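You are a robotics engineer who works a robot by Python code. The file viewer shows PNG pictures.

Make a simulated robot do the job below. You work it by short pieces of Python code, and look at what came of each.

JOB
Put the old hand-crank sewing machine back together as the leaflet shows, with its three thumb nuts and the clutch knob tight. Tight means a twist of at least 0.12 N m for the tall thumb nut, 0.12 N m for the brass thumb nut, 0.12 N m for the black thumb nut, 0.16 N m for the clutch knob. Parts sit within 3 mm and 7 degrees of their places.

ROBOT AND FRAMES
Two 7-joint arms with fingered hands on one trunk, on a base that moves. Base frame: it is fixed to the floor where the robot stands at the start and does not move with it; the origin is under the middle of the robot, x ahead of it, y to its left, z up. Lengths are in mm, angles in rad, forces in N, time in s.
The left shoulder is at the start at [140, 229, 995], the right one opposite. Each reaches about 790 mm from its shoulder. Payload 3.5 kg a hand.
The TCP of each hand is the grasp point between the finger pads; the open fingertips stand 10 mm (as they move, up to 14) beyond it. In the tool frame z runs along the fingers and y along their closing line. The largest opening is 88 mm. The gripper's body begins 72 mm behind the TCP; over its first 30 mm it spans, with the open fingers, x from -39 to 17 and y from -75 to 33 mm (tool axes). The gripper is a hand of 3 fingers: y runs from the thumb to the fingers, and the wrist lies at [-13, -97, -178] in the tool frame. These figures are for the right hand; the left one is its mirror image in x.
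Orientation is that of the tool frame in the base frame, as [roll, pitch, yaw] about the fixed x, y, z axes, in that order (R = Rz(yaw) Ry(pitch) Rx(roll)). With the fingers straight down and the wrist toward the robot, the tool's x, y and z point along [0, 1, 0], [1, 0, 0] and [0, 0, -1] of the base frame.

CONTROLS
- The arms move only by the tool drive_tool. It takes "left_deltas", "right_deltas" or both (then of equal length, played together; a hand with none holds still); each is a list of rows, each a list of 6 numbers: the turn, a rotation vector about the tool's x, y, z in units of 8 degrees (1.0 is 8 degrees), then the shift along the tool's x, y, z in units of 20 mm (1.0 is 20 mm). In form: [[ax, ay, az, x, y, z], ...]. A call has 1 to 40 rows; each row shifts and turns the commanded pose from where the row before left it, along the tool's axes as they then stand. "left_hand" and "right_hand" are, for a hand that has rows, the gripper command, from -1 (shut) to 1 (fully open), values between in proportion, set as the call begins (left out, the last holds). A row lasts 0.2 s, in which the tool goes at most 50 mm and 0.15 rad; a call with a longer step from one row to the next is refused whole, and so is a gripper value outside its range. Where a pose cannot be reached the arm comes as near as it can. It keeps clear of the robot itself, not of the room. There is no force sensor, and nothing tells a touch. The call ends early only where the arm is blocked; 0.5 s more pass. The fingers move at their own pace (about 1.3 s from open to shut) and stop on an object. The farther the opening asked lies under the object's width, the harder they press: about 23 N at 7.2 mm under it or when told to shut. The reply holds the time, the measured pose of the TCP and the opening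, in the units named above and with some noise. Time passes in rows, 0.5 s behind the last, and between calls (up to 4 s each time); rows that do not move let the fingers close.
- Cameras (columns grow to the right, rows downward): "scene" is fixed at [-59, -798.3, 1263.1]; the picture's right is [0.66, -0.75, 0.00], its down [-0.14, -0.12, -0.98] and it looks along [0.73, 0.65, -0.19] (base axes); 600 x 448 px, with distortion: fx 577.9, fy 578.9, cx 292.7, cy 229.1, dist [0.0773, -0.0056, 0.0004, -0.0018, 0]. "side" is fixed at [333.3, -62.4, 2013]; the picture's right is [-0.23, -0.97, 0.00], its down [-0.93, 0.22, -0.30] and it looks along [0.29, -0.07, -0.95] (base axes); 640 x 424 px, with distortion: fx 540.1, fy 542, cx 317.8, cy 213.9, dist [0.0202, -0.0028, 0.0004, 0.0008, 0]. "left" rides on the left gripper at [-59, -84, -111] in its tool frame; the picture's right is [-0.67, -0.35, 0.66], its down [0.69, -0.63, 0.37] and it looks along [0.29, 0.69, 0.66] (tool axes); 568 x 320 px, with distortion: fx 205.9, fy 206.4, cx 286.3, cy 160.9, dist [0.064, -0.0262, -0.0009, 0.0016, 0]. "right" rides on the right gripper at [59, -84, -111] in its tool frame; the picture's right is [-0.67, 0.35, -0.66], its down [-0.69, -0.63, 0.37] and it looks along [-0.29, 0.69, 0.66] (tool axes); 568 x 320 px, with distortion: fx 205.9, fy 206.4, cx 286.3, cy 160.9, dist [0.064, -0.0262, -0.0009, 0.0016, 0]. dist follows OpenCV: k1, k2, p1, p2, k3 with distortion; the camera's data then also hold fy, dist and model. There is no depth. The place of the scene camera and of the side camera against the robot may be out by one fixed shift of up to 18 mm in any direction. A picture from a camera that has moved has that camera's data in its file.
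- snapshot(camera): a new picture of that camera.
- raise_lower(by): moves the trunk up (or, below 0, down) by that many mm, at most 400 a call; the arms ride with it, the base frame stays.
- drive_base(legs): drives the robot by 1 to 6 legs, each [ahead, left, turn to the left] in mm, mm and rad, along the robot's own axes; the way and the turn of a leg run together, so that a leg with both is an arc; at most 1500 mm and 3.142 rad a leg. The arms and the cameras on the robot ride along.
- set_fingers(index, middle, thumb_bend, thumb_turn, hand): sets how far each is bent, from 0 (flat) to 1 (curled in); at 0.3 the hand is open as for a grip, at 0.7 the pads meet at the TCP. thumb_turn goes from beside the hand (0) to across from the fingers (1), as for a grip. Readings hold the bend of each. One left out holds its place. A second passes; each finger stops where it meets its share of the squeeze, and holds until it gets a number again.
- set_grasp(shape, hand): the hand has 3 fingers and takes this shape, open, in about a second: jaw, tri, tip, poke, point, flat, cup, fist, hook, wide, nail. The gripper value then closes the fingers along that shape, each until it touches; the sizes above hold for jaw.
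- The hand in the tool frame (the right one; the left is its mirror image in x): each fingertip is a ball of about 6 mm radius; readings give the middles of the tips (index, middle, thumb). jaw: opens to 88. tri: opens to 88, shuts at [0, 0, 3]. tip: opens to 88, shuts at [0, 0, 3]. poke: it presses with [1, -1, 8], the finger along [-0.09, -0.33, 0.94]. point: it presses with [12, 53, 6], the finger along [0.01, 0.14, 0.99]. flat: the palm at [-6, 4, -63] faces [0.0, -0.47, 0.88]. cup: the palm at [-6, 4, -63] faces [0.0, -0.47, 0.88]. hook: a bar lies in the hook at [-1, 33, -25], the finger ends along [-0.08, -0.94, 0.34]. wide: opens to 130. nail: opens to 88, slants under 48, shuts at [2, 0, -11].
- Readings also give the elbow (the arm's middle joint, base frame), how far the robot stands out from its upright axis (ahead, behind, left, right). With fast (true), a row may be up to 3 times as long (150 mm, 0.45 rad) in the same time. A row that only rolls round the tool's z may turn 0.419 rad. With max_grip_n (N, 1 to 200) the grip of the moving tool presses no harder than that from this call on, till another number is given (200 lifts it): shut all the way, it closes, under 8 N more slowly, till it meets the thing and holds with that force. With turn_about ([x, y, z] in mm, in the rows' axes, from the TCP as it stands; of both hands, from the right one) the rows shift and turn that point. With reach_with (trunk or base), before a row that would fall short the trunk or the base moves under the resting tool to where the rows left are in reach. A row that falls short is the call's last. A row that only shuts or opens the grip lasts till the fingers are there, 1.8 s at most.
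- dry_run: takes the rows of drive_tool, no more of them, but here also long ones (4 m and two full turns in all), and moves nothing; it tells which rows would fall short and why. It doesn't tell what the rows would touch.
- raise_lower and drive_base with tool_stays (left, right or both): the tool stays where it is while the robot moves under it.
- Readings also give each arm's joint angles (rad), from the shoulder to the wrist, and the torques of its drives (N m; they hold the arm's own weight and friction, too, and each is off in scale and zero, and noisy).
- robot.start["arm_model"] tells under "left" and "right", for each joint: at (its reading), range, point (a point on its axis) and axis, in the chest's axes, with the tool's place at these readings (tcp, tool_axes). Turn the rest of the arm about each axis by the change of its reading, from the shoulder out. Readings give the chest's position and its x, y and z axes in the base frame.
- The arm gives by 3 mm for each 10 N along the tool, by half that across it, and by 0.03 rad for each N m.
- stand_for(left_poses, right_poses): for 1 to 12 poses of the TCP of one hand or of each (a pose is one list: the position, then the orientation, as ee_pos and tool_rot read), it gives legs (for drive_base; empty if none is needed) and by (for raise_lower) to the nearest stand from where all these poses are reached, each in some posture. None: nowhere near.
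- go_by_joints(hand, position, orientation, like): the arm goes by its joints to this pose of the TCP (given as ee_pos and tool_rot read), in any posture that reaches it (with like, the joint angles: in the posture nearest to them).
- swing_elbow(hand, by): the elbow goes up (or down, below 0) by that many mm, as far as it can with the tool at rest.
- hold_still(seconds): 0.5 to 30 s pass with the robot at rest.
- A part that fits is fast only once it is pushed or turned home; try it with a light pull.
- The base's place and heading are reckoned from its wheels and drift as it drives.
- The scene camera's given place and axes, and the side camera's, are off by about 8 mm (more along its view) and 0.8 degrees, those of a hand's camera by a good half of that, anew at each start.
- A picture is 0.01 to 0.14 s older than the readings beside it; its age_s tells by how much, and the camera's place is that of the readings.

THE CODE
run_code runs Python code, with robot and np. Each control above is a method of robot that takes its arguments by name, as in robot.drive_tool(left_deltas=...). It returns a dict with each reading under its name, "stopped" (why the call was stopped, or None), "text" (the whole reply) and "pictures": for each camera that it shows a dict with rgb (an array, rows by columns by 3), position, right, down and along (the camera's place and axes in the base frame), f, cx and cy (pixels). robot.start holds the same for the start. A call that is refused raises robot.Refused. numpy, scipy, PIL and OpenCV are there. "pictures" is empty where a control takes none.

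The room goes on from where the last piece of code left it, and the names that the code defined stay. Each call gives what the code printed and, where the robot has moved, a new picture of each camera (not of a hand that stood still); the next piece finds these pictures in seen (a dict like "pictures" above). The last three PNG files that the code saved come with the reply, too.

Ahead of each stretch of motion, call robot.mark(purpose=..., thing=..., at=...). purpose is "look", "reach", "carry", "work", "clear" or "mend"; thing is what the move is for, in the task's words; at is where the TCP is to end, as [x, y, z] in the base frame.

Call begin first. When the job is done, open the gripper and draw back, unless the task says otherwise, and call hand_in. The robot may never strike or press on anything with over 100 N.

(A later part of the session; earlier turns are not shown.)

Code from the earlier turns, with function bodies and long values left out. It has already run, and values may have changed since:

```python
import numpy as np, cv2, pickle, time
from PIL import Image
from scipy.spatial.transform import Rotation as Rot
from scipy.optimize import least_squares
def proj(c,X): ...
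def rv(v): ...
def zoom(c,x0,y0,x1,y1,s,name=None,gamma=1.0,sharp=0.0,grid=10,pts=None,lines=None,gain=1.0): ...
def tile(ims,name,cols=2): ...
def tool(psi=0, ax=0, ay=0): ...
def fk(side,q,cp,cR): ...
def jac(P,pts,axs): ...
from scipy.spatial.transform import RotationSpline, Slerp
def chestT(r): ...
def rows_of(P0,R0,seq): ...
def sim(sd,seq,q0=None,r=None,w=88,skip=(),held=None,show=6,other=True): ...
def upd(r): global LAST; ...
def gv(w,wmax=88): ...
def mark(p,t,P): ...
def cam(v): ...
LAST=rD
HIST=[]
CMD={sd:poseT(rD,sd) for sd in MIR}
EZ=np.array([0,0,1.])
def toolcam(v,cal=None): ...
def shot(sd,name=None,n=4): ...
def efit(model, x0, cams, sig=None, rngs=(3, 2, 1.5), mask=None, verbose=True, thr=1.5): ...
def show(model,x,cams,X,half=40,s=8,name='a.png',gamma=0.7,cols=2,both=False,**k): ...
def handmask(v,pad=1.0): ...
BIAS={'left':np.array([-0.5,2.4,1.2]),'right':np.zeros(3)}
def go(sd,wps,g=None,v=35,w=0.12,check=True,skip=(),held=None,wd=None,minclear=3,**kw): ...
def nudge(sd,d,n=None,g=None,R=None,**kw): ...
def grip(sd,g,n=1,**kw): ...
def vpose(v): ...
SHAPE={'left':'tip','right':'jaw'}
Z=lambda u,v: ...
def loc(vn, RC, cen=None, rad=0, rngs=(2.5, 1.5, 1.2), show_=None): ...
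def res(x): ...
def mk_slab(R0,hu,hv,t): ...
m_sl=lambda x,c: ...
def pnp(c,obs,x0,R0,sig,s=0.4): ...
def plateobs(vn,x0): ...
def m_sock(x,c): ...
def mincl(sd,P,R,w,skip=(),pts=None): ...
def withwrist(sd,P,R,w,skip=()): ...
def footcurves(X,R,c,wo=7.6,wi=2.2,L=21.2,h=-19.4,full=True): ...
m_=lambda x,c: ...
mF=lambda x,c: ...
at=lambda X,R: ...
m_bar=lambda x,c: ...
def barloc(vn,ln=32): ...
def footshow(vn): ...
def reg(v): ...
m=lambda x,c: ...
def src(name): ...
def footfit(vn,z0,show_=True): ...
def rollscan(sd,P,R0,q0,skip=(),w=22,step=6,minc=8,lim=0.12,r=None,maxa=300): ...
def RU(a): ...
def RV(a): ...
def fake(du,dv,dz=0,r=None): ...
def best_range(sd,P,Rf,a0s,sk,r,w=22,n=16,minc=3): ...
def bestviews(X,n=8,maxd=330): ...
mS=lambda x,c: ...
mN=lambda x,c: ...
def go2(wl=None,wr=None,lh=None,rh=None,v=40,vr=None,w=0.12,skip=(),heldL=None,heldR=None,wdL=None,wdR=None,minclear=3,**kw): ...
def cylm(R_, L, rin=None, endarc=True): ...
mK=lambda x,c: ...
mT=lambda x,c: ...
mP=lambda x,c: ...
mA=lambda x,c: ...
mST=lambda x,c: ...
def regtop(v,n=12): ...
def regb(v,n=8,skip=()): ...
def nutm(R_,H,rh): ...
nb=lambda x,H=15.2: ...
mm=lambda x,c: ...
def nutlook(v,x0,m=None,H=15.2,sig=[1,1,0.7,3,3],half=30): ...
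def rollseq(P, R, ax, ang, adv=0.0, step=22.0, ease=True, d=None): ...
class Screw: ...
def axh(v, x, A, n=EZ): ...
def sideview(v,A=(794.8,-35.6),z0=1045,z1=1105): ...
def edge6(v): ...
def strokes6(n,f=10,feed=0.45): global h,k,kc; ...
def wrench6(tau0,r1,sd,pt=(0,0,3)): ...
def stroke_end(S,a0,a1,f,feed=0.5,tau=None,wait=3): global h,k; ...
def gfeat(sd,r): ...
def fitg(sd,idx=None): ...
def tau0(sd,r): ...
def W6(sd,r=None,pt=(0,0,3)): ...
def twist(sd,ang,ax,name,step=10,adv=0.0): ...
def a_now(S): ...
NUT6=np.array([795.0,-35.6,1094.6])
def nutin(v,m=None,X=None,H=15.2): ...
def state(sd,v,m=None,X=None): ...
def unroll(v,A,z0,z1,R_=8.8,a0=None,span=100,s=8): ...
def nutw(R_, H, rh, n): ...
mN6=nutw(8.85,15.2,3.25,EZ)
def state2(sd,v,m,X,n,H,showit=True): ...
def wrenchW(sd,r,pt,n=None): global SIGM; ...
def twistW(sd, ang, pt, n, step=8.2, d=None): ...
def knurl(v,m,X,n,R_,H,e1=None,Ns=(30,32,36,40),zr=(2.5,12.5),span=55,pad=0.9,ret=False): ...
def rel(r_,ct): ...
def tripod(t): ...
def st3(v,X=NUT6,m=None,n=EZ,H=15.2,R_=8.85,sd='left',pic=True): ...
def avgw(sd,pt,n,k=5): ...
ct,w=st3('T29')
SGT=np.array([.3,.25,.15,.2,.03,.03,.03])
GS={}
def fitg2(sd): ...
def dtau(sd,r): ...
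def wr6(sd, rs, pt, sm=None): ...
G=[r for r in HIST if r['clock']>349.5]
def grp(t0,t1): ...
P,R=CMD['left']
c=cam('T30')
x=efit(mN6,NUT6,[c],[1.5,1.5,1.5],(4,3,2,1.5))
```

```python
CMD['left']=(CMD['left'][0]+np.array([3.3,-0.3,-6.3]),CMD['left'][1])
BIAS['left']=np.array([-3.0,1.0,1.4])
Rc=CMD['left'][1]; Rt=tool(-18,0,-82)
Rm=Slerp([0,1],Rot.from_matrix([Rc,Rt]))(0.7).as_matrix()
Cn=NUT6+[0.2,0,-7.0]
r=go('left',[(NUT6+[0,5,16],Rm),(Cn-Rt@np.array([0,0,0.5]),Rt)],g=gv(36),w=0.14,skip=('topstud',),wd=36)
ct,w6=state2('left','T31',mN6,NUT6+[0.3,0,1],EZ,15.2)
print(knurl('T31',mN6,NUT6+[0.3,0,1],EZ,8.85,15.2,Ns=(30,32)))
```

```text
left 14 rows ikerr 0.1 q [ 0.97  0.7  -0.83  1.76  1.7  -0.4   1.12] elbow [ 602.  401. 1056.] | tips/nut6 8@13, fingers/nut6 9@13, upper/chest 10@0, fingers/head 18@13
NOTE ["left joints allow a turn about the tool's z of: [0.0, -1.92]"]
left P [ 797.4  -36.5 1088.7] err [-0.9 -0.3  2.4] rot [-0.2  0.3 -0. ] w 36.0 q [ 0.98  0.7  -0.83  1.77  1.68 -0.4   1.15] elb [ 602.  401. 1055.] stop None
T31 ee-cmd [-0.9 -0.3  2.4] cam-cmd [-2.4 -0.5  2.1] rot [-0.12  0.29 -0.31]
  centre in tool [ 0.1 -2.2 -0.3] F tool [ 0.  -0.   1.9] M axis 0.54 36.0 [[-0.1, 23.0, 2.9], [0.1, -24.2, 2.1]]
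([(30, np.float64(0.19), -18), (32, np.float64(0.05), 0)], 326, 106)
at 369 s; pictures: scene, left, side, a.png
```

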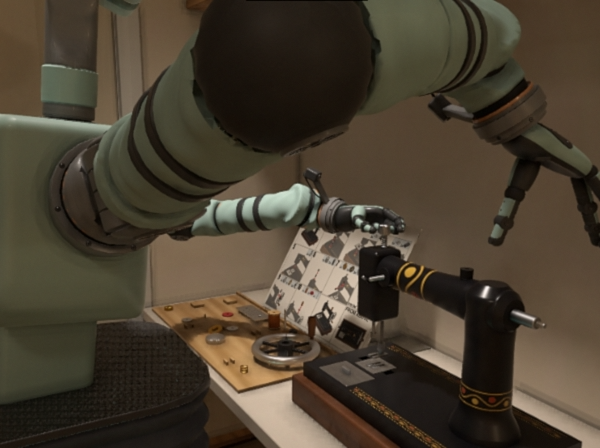

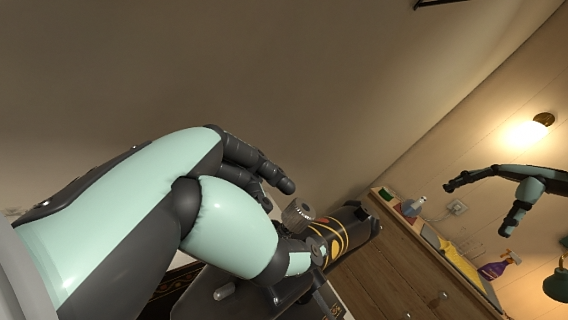

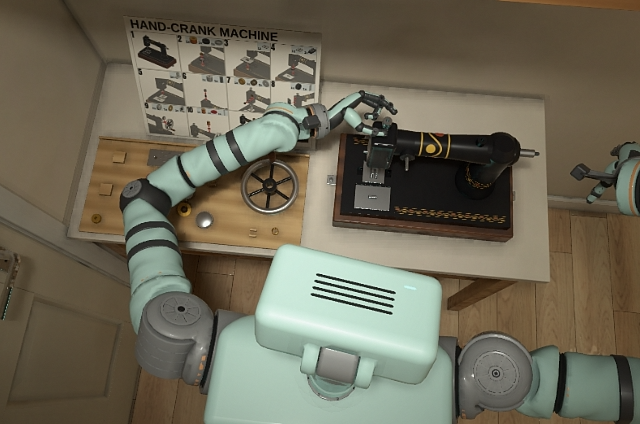

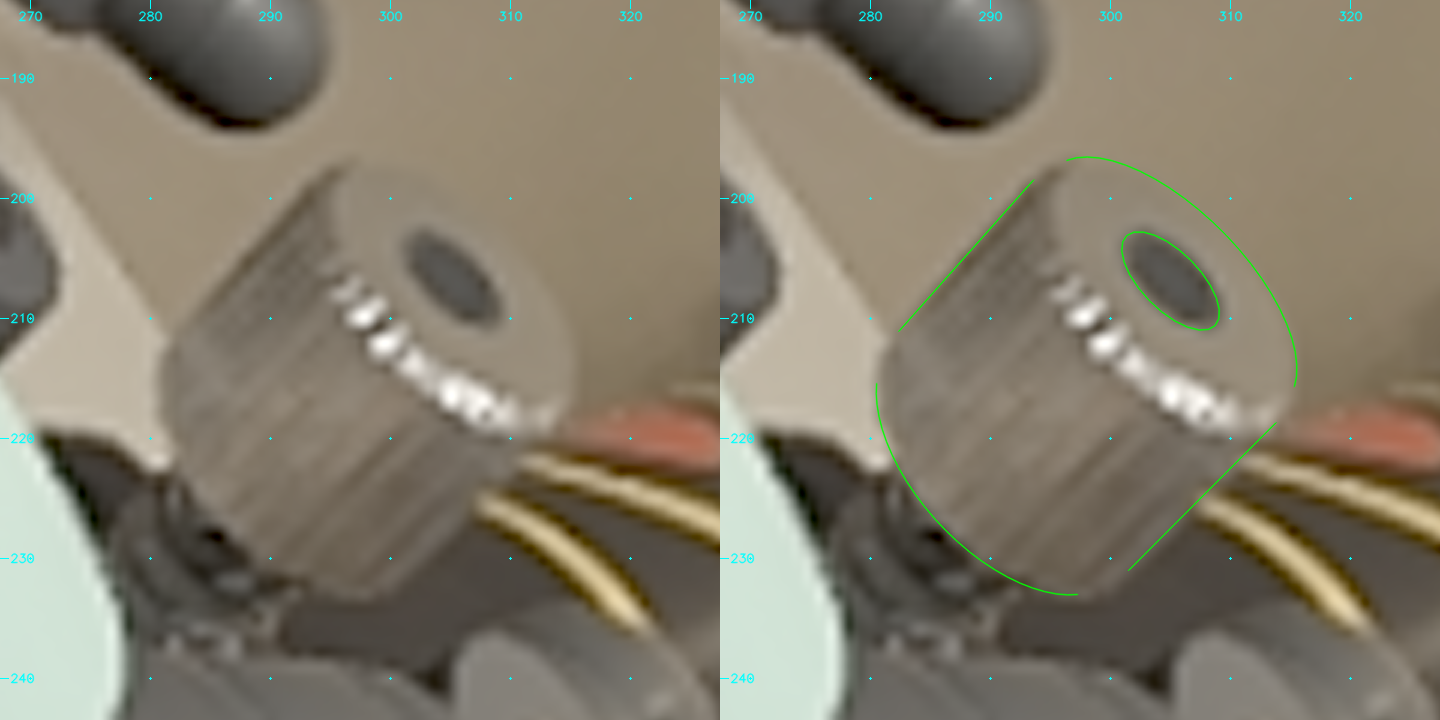

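```python
XN=NUT6+[0.3,0,1]
mark('work','tall thumb nut',XN-[0,0,7.6])
P,R=CMD['left']; Y_=R[:,1].copy(); fw=R[:,2]*[1,1,0]; fw/=np.linalg.norm(fw)
AXC=XN-[0,0,7.6]-(vpose('T31')[0]-P)
nudge('left',Y_*3.0,n=1,g=gv(26),quiet=True)
r=grip('left',-1,1,max_grip_n=200,quiet=True)
ct,w6=state2('left','T32',mN6,XN,EZ,15.2,False)
if abs(ct[2]+3)<5:
    nudge('left',-Y_*14,n=4,quiet=True)
    ct,w6=state2('left','T33',mN6,XN,EZ,15.2); print(LAST['left_bend'])
```

```text
NOTE ["left joints allow a turn about the tool's z of: [0.0, -1.92]"]
NOTE ["left joints allow a turn about the tool's z of: [0.0, -1.92]"]
tips [[-1.3, 7.0, 0.7], [7.3, -2.4, -45.7], [0.3, -16.6, 2.1]] [0.71, 0.98, 0.6, 1.0]
T32 ee-cmd [-2.9 -2.1  0.9] cam-cmd [-4.  -2.8  1.5] rot [-0.08  0.21 -0.38]
  centre in tool [ 0.1 -3.6 -2.2] F tool [-0.6 -8.7  2.7] M axis 0.66 17.2 [[-1.3, 7.0, 0.7], [0.3, -16.6, 2.1]]
NOTE ["left joints allow a turn about the tool's z of: [0.0, -1.92]"]
T33 ee-cmd [ 2.2 -3.6  2.6] cam-cmd [ 1.1 -3.3  1.2] rot [-0.12  0.18 -0.13]
  centre in tool [ 0.6  5.4 -1.8] F tool [-3.  16.4  7.9] M axis -0.41 16.5 [[0.3, 15.8, 3.2], [-0.1, -7.5, 0.0]]
[0.62, 1.0, 0.64, 1.0]
at 372 s; pictures: scene, left, side, a.png
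```

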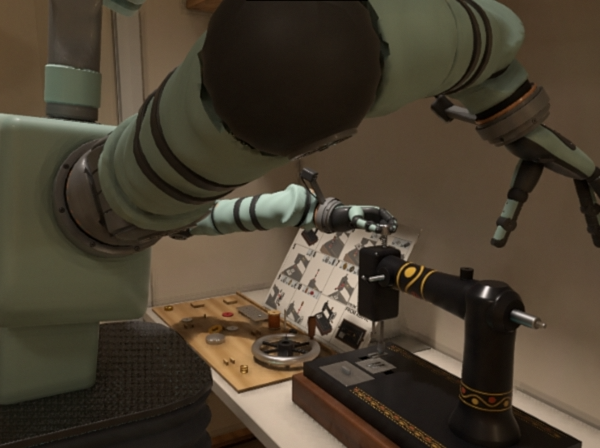

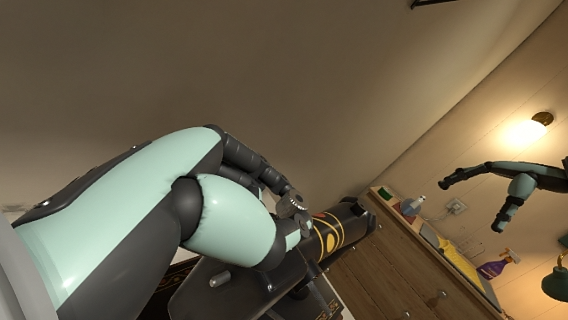

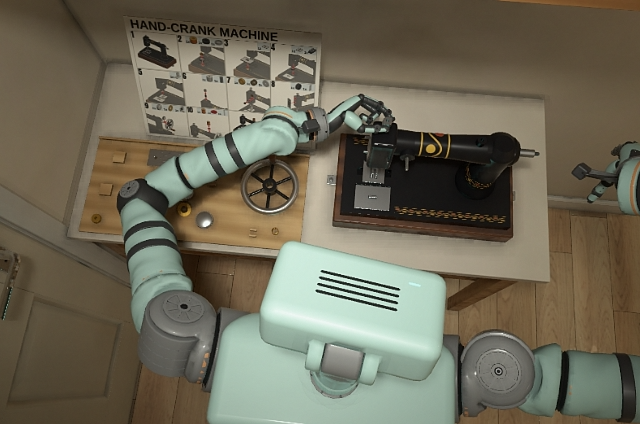

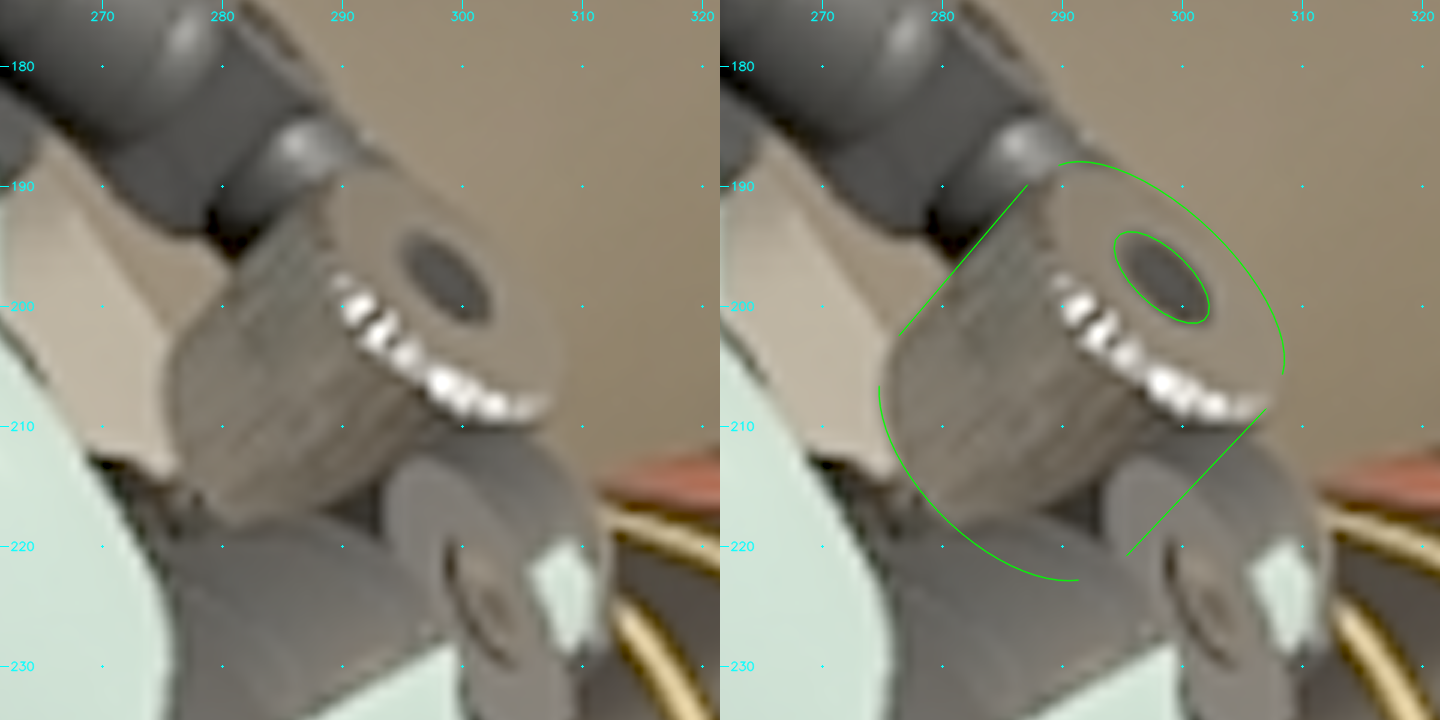

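```python
r=upd(robot.hold_still(seconds=1.0)); print(r['clock'],r['left_bend'])
ct,w6=state2('left','T34',mN6,XN,EZ,15.2)
```

```text
373.0 [0.62, 1.0, 0.65, 1.0]
T34 ee-cmd [ 2.1 -3.8  2.7] cam-cmd [ 1.1 -3.4  1.2] rot [-0.11  0.22 -0.16]
  centre in tool [ 0.5  5.3 -2.2] F tool [-2.4 11.6  7.1] M axis 0.68 16.2 [[0.3, 15.8, 3.2], [-0.1, -7.2, -0.6]]
at 373 s; pictures: scene, side, a.png
```

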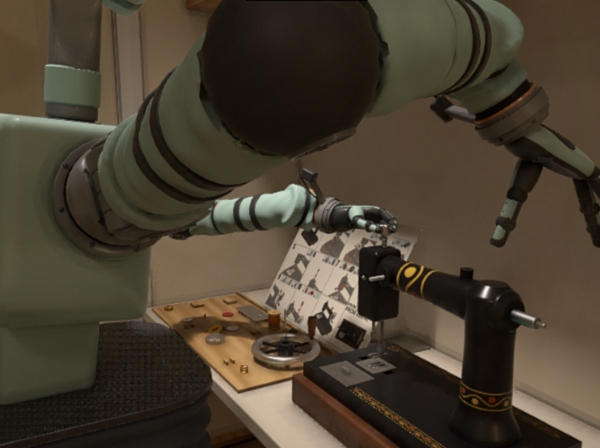

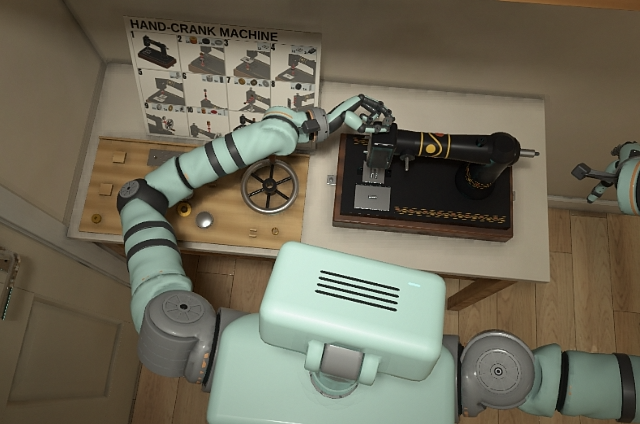

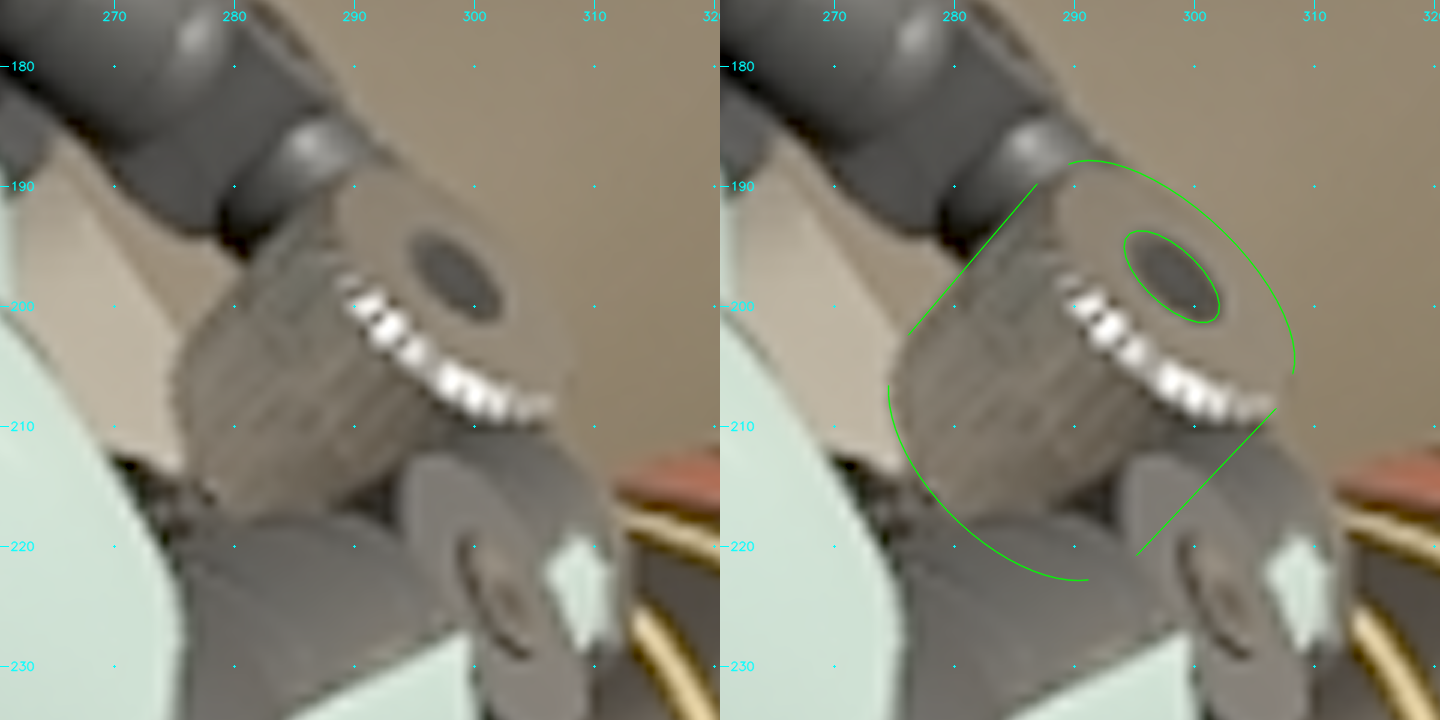

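```python
def st4(v,X=None,m=None,n=EZ,H=15.2,sd='left',pic=True,k=1):
    X=XN if X is None else X; m=m or mN6; rs=[LAST]+[upd(robot.hold_still(seconds=0.5)) for i in range(k-1)]
    shot(sd,v,8); c=cam(v); c['mask']=handmask(v,0.7); x=efit(m,X,[c],[1.5,1.5,1.5],(4,2,1.5),verbose=False)
    P,R=vpose(v); ct=R.T@(x-np.array(n)*H/2-P); w,s,chi=wr6(sd,rs,ct,[.12,.12,.12]); t=np.array(LAST[sd+'_fingertips'])
    print('  centre',ct.round(1),'F tool',w[:3].round(1),'F axis %.1f'%(R@w[:3]@n),'w',LAST[sd+'_width'],'idx',(t[0]-ct).round(1),'th',(t[2]-ct).round(1),LAST[sd+'_bend'])
    if pic: show(m,x,[c],x-np.array(n)*H/2,30,12,'a.png',both=True,gamma=0.6)
    return ct,w
nudge('left',-Y_*7-fw*1.0,n=2,quiet=True)
ct,w=st4('T35',pic=False)
if abs(ct[2]+2)<5 and abs(ct[0])<4:
    P,R=CMD['left']; pt=R.T@(AXC-P); print(pt)
    twistW('left',22,pt,-EZ)
    ct,w=st4('T36')
```

```text
NOTE ["left joints allow a turn about the tool's z of: [0.0, -1.92]"]
T35 ee-cmd [ 3.6 -5.   0.5] cam-cmd [ 2.6 -4.9  1.5] rot [-0.09  0.27 -0.15]
  centre [-0.2 10.7 -2.6] F tool [-2.5 19.6  8.7] F axis 1.2 w 17.5 idx [-1.   8.1  6.6] th [ -1.3 -12.5   0.7] [0.57, 1.0, 0.66, 1.0]
[ 0.44 16.4   0.6 ]
NOTE ["left joints allow a turn about the tool's z of: [1.396, -1.745]"]
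T36 ee-cmd [-0.3 -6.9  1.2] cam-cmd [-1.1 -5.9  0.7] rot [ 0.06 -0.04 -0.25]
  centre [-0.1 11.1 -3.2] F tool [-1.1 17.7  8.3] F axis -0.1 w 16.2 idx [-1.2  9.2  7.2] th [ -1.5 -12.9   2.3] [0.57, 1.0, 0.67, 1.0]
at 375 s; pictures: scene, left, side, a.png
```

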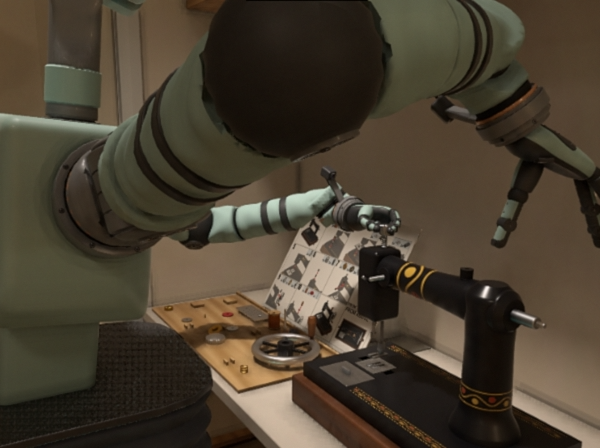

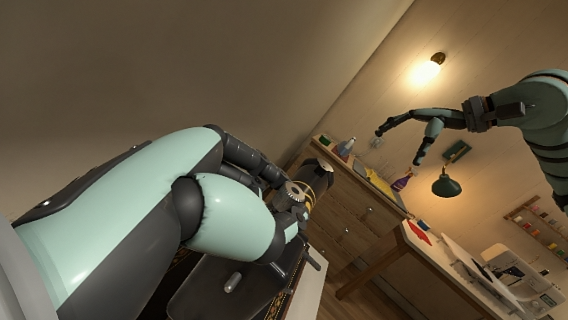

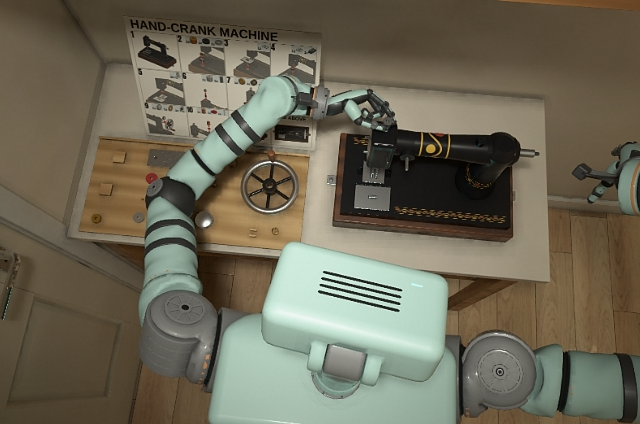

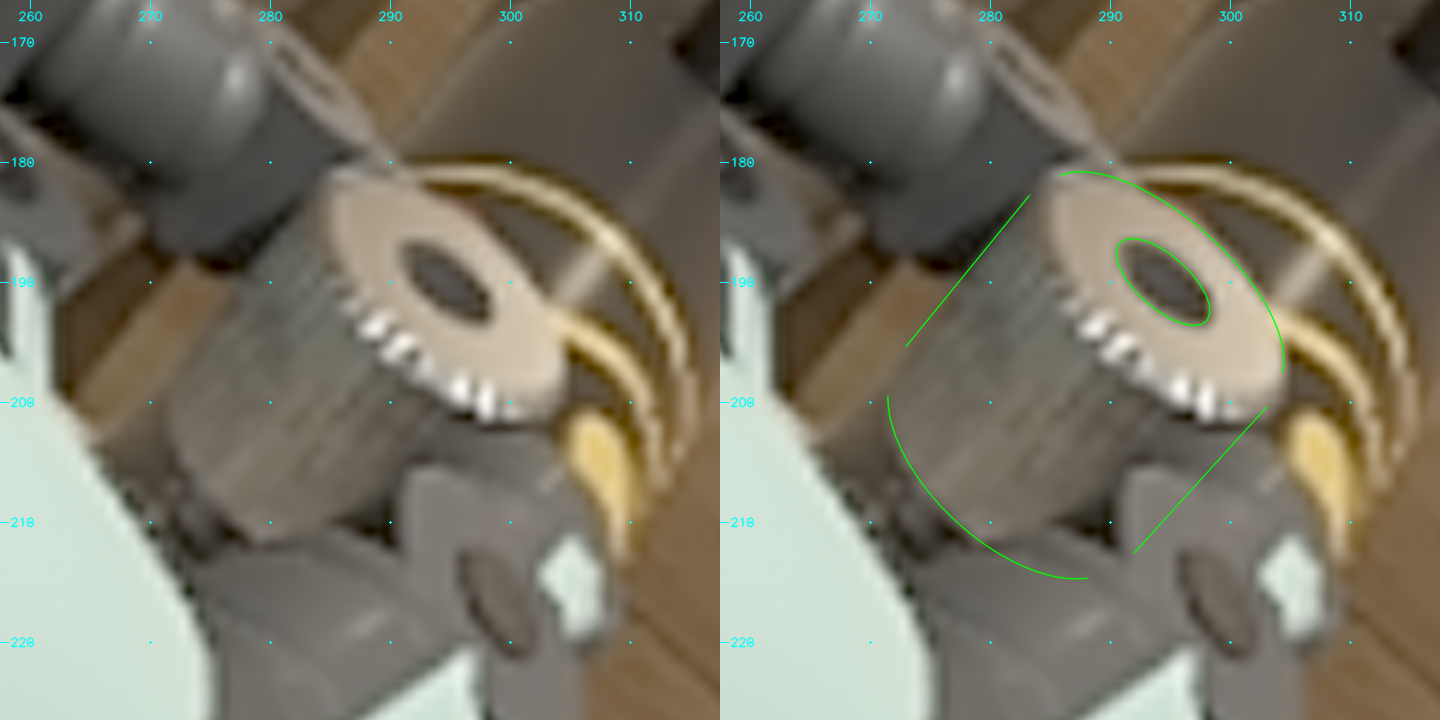

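```python
nudge('left',[0,0,11],n=3,quiet=True)
ct,w=st4('T37',pic=False,k=2)
ims=[]
for v in ['T36','T37']:
    o=zoom(toolcam(v),255,165,325,235,11,None,0.6,sharp=0.5); ims.append(o)
tile(ims,'a.png',2)
```

```text
NOTE ["left joints allow a turn about the tool's z of: [1.396, -1.745]"]
T37 ee-cmd [ 1.  -5.6 -4.3] cam-cmd [-0.3 -6.4 -3.4] rot [ 0.38  0.43 -0.47]
  centre [ 6.  10.4 -2.4] F tool [12.5 16.1 11.7] F axis -14.2 w 15.4 idx [-5.1 10.1  6.4] th [ -5.  -12.3   0.6] [0.56, 1.0, 0.67, 1.0]
at 376 s; pictures: scene, left, side, a.png
```

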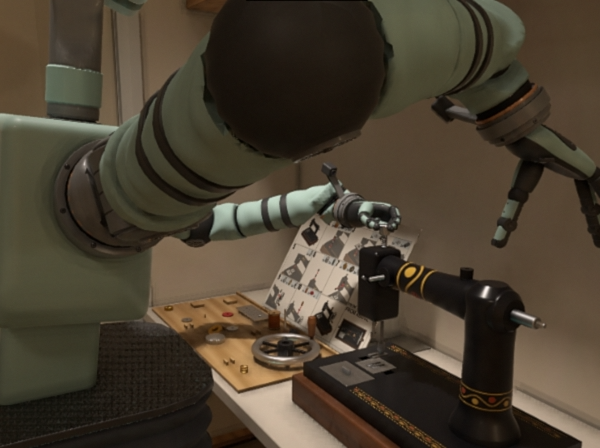

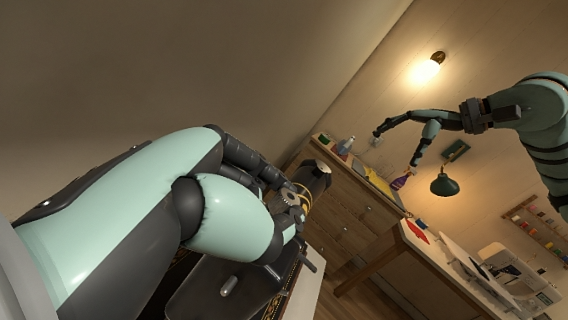

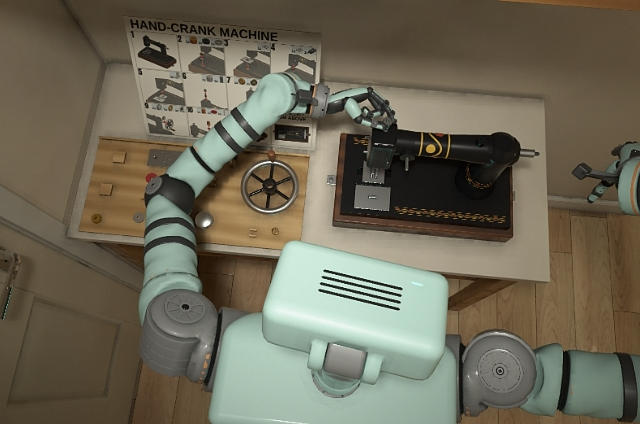

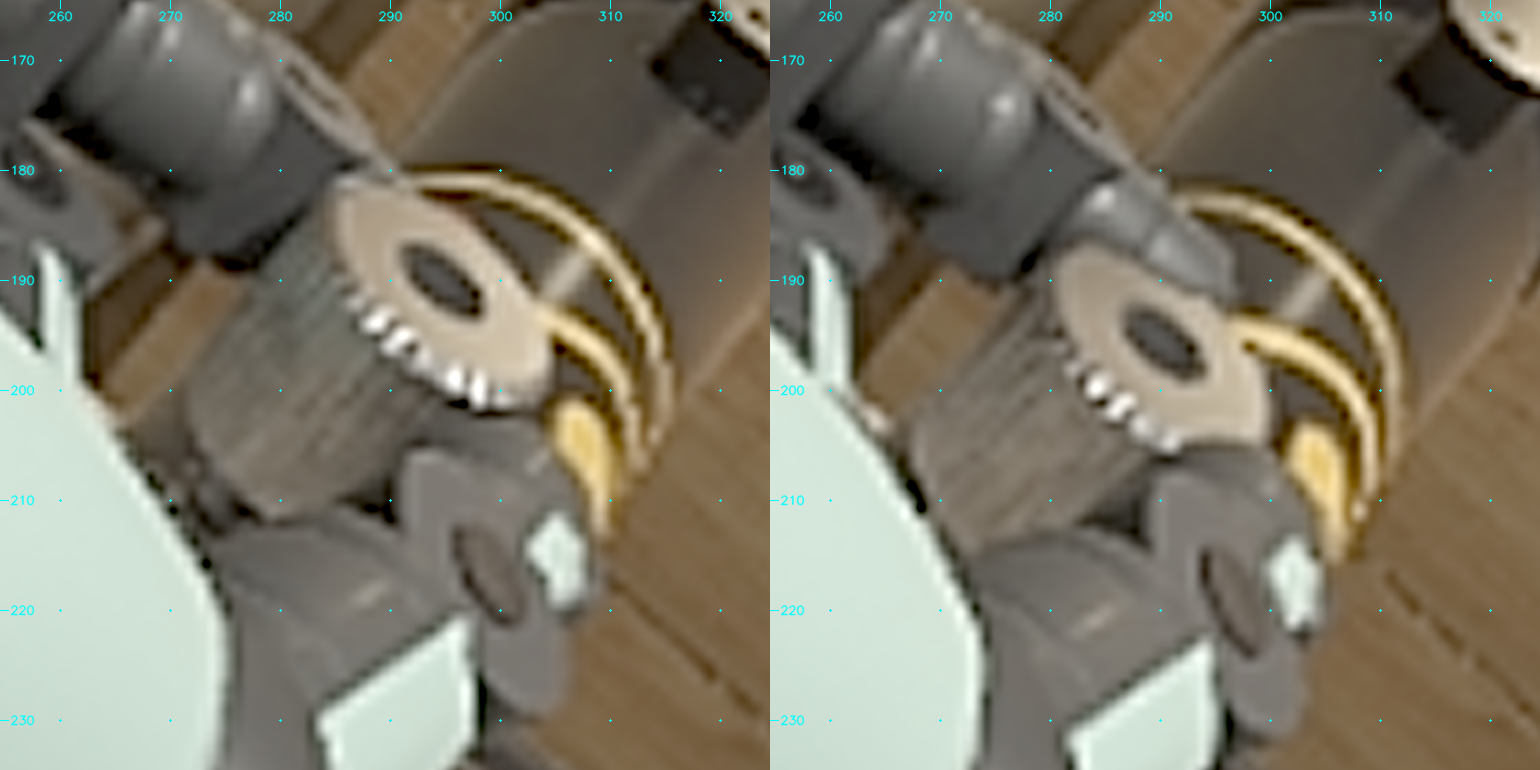

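```python
for r in HIST[-2:]: print(r['clock'],wr6('left',[r],(6,10,-2),[.12]*3)[0][:3].round(1))
shot('left','T37b',8)
nudge('left',[0,0,-11],n=3,quiet=True)
ct,w=st4('T38',pic=False,k=2)
tile([zoom(toolcam(v),255,165,325,235,9,None,0.6,sharp=0.5) for v in ['T36','T37b','T38']],'a.png',3)
```

```text
376.0 [13.1 15.6 11.3]
376.5 [11.6 16.7 12.1]
T37b ee-cmd [ 1.  -5.6 -4.3] cam-cmd [-0.3 -6.4 -3.4] rot [ 0.38  0.43 -0.47]
NOTE ["left joints allow a turn about the tool's z of: [1.396, -1.745]"]
T38 ee-cmd [-0.4 -6.2  1.6] cam-cmd [-0.1 -5.8  1.8] rot [-0.2   0.04 -0.48]
  centre [ 1.  12.1 -2.8] F tool [-4.3 17.4  9.4] F axis 3.0 w 17.5 idx [-1.3  7.6  6.2] th [ -3.1 -13.7   0.9] [0.56, 1.0, 0.66, 1.0]
at 378 s; pictures: scene, left, side, a.png
```

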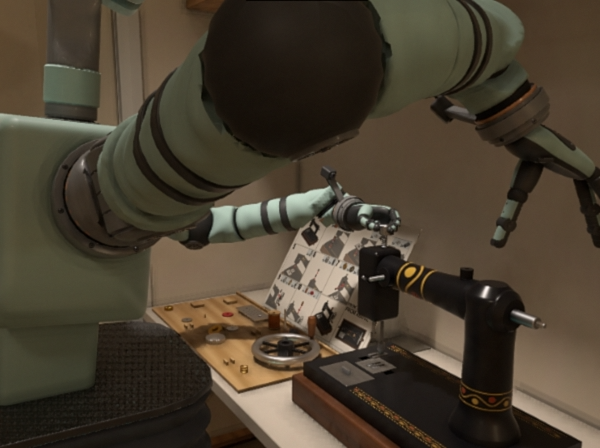

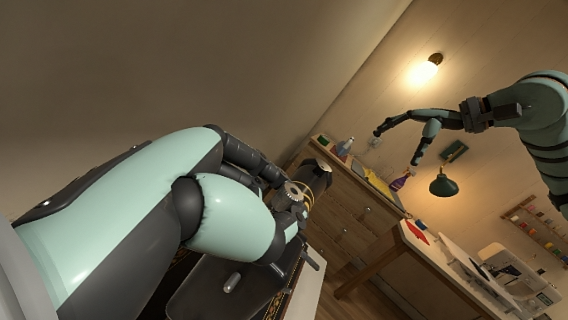

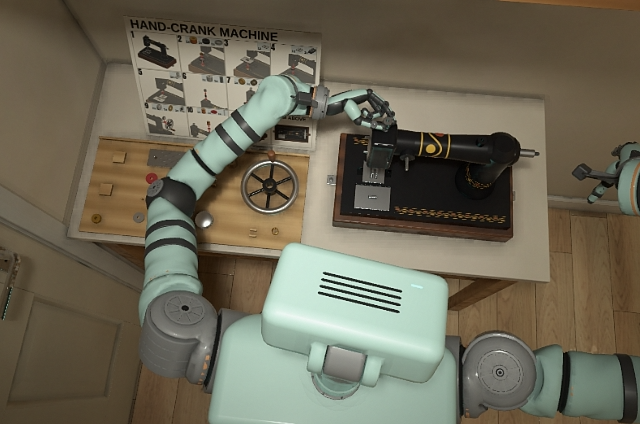

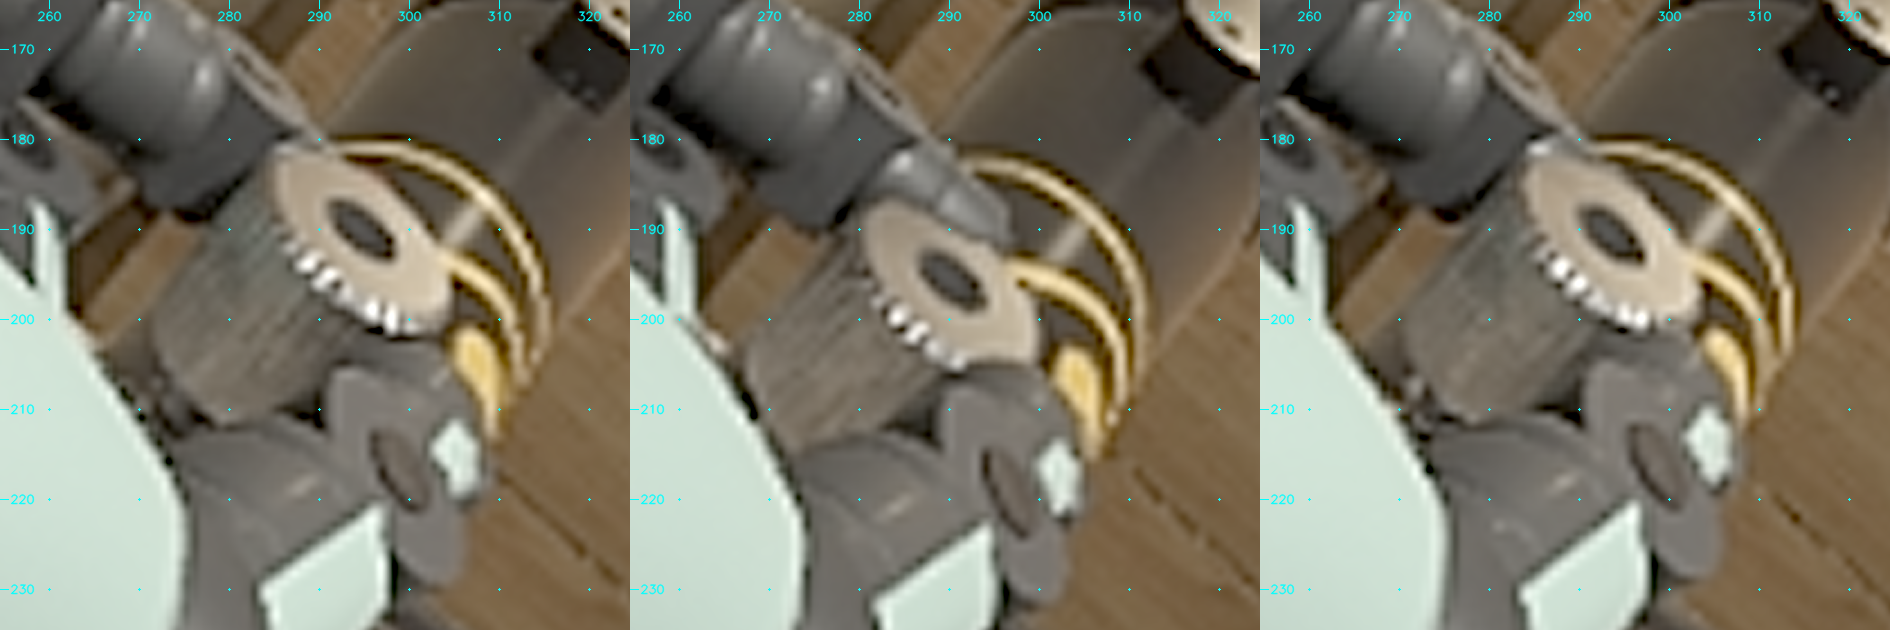

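```python
P,R=CMD['left']; pt=R.T@(AXC-P); C=P+R@pt
for ang in (33,28,22,16):
    N=int(np.ceil(ang/8.2)); s_=[(C-rv(-EZ*np.radians(ang*i/N))@R@pt,rv(-EZ*np.radians(ang*i/N))@R) for i in range(1,N+1)]
    q,wo,Q=sim('left',s_,w=18,skip=('topstud','nut6'),show=4)
    t=robot.dry_run(left_deltas=rows_of(P,R,s_))['text'].split('\n')[0]; print(ang,t)
    if 'every row' in t: break
```

```text
left 5 rows ikerr 1.4 q [ 1.47  0.09 -0.14  0.19  2.76 -2.45  0.74] elbow [ 658.  192. 1148.] | upper/chest -3@4, fingers/head 16@0, tips/head 23@0, tips/marm 34@0
33 every row is in reach
at 378 s; pictures: scene, side
```

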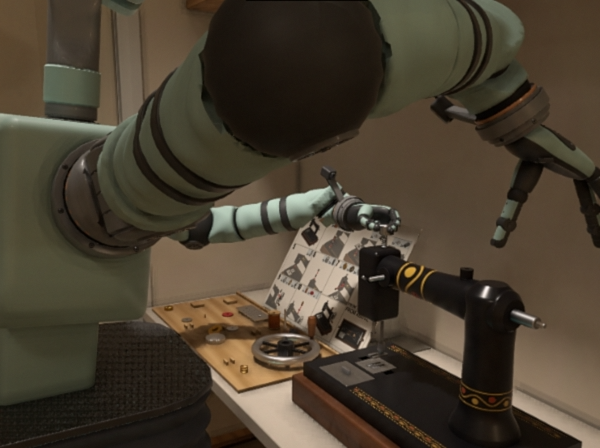

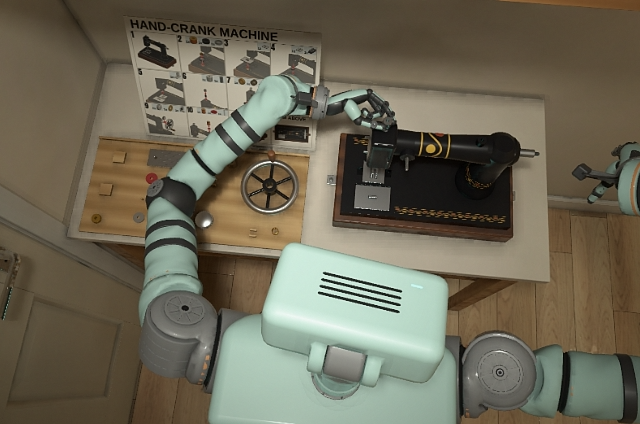

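```python
r=twistW('left',26,pt,-EZ)
ct,w=st4('T39',pic=True,k=1); print(LAST['left_joint angles'])
print(knurl('T39',mN6,XN,EZ,8.85,15.2,Ns=(30,32)),knurl('T38',mN6,XN,EZ,8.85,15.2,Ns=(30,32)))
```

```text
NOTE ["left joints allow a turn about the tool's z of: [0.349, -1.396]"]
T39 ee-cmd [-3.6 -6.9  3.2] cam-cmd [-3.1 -6.7  1.6] rot [-0.11  0.25 -0.14]
  centre [ 1.3 11.2 -3.2] F tool [-4.2 16.   9. ] F axis 2.9 w 16.9 idx [-0.4  7.5  7.3] th [ -3.3 -14.2   0.9] [0.57, 1.0, 0.66, 1.0]
[1.23, 0.251, -0.501, 0.768, 2.82, -1.937, 0.674]
([(30, np.float64(0.09), -141), (32, np.float64(0.02), -60)], 222, 65) ([(30, np.float64(0.08), 164), (32, np.float64(0.04), -115)], 206, 90)
at 379 s; pictures: scene, left, side, a.png
```

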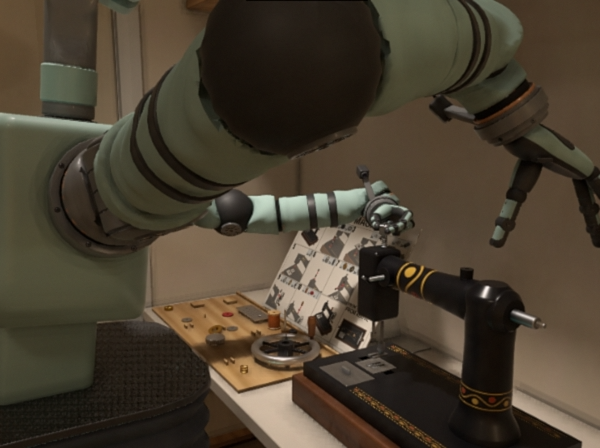

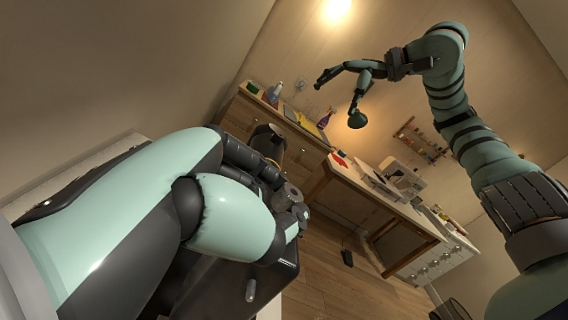

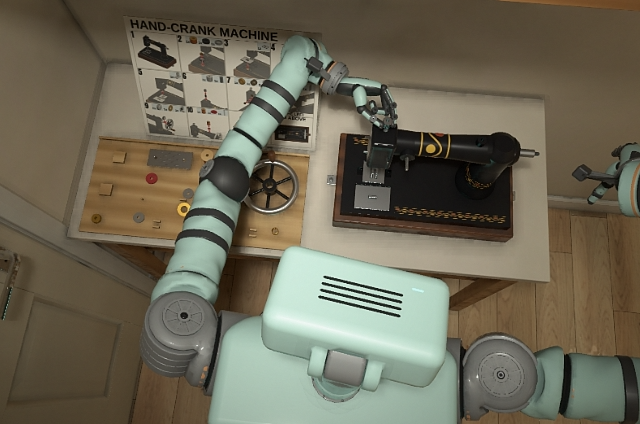

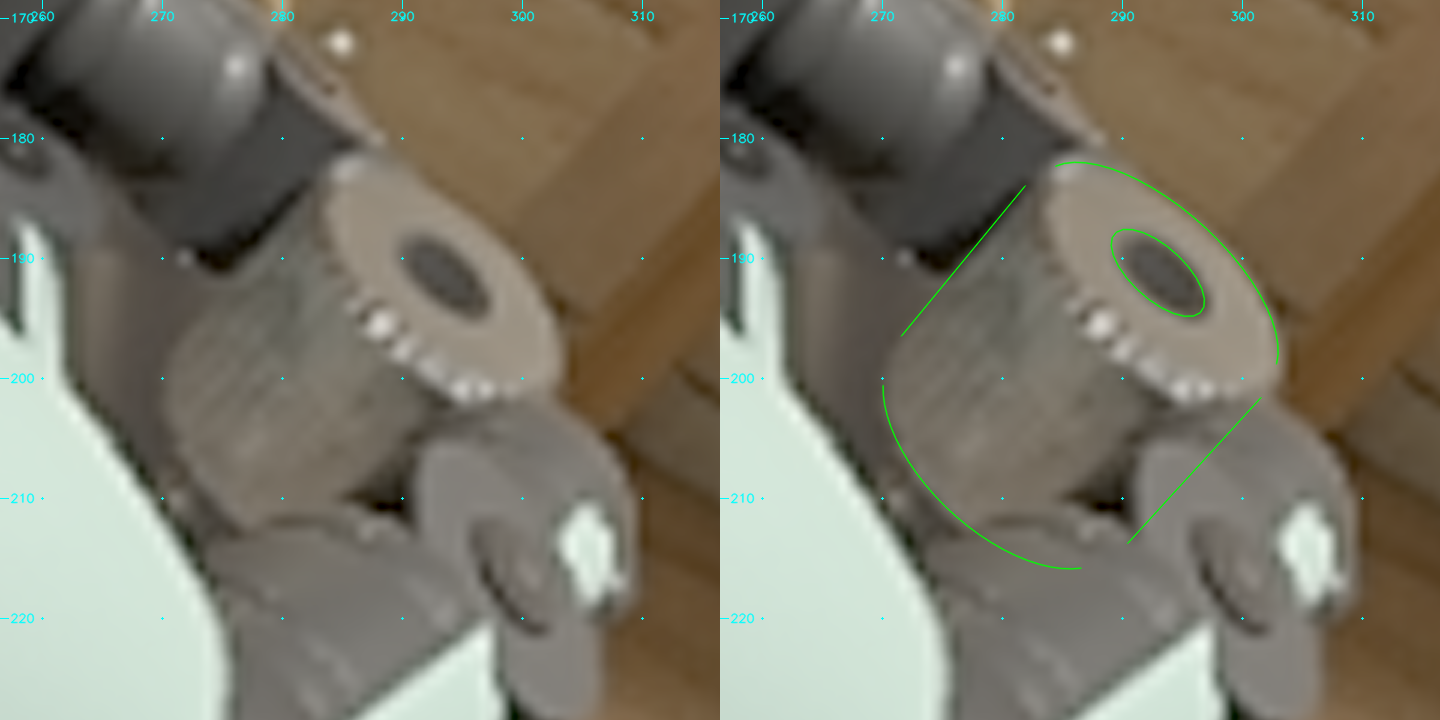

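```python
def rimsig(v,X,m=mN6,n=EZ,rr=8.55,dz=0.45,span=62,e1=(1,0,0)):
    c=cam(v); c['mask']=handmask(v,0.7); x=efit(m,X,[c],[1.5,1.5,1.5],(4,2,1.5),verbose=False); n=np.array(n,float); e1=np.array(e1,float); e2=np.cross(n,e1)
    o=c['position']-x; a0=np.degrees(np.arctan2(o@e2,o@e1)); an=a0+np.arange(-span,span,0.5)
    g=c['f32'].mean(2); S=[]
    for d in (-0.4,0,0.4):
        Y=x-n*(dz+d*0.7)+(rr+d*0.5)*(np.outer(np.cos(np.radians(an)),e1)+np.outer(np.sin(np.radians(an)),e2)); p=proj(c,Y).astype(np.float32)
        S.append(cv2.remap(g,p[None,:,0],p[None,:,1],cv2.INTER_LANCZOS4)[0])
    return an,np.mean(S,0),a0
from scipy.ndimage import gaussian_filter1d
vs=['T7','T8','T9','T10','T14','T15','T16','T17','T18','T31','T32','T33','T34','T35','T36','T37','T38','T39']
im=np.full((len(vs)*60,1500,3),255,np.uint8)
for k,v in enumerate(vs):
    an,s,a0=rimsig(v,XN); hp=s-gaussian_filter1d(s,12); wv=np.cos(np.radians(an-a0)*1.3)
    z={N:(hp*wv*np.exp(-1j*N*np.radians(an))).sum()/len(an) for N in range(20,45)}
    Nb=max(z,key=lambda N:abs(z[N]))
    print(v,'a0 %.1f'%a0,'best N',Nb,' '.join('%d:%.1f/%4.0f'%(N,abs(z[N]),np.degrees(np.angle(z[N]))) for N in (28,30,32,36)))
    pts=np.c_[(an+10)*7,k*60+58-(s-s.min())/(np.ptp(s))*55]; cv2.polylines(im,[pts.round().astype(np.int32)],False,(0,0,0),1,cv2.LINE_AA); cv2.putText(im,v,(5,k*60+35),0,0.6,(200,0,0),1)
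for a in range(0,200,12): cv2.line(im,((a+10)*7,0),((a+10)*7,len(im)),(170,170,255),1)
Image.fromarray(im).save('a.png')
```

```text
T7 a0 127.0 best N 29 28:5.7/ -26 30:5.7/  75 32:3.4/-146 36:4.0/ 124
T8 a0 104.9 best N 33 28:2.0/-111 30:3.3/  50 32:3.9/-142 36:2.8/ 175
T9 a0 81.5 best N 30 28:2.8/-172 30:3.2/  17 32:2.9/-151 36:1.2/-100
T10 a0 74.9 best N 31 28:2.2/ 153 30:2.5/  -6 32:2.5/-156 36:0.9/ -82
T14 a0 119.5 best N 30 28:9.8/ -62 30:11.7/  68 32:10.2/-151 36:6.3/ 136
T15 a0 121.2 best N 30 28:12.8/ -91 30:14.8/  24 32:10.7/ 157 36:7.7/  78
T16 a0 119.7 best N 29 28:12.6/ -97 30:12.9/  28 32:10.0/ 173 36:9.0/ 108
T17 a0 102.8 best N 29 28:11.5/-108 30:12.1/  41 32:9.4/-142 36:8.3/-166
T18 a0 82.9 best N 31 28:7.2/-147 30:8.8/  47 32:8.4/-112 36:5.7/ -61
T31 a0 106.4 best N 29 28:11.7/ -85 30:11.5/  58 32:8.4/-134 36:9.5/-152
T32 a0 106.4 best N 28 28:14.6/-128 30:12.8/  15 32:8.6/-169 36:8.5/ 165
T33 a0 110.0 best N 28 28:13.9/-134 30:12.0/   9 32:9.1/ 176 36:7.8/ 130
T34 a0 110.0 best N 29 28:12.5/-110 30:11.5/  28 32:7.3/-163 36:7.5/ 163
T35 a0 112.0 best N 29 28:8.6/ -82 30:8.2/  47 32:6.2/-146 36:6.6/ 178
T36 a0 90.4 best N 28 28:11.3/-135 30:9.8/  28 32:6.2/-130 36:6.7/-103
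T37 a0 89.7 best N 29 28:3.2/ -63 30:3.2/ 132 32:2.7/ -29 36:1.7/  -1
T38 a0 90.4 best N 29 28:10.1/ 161 30:9.5/ -31 32:6.6/ 160 36:5.6/ 179
T39 a0 64.5 best N 29 28:6.2/  91 30:6.7/ -53 32:4.8/ 180 36:3.1/ -38
at 379 s; pictures: a.png
```

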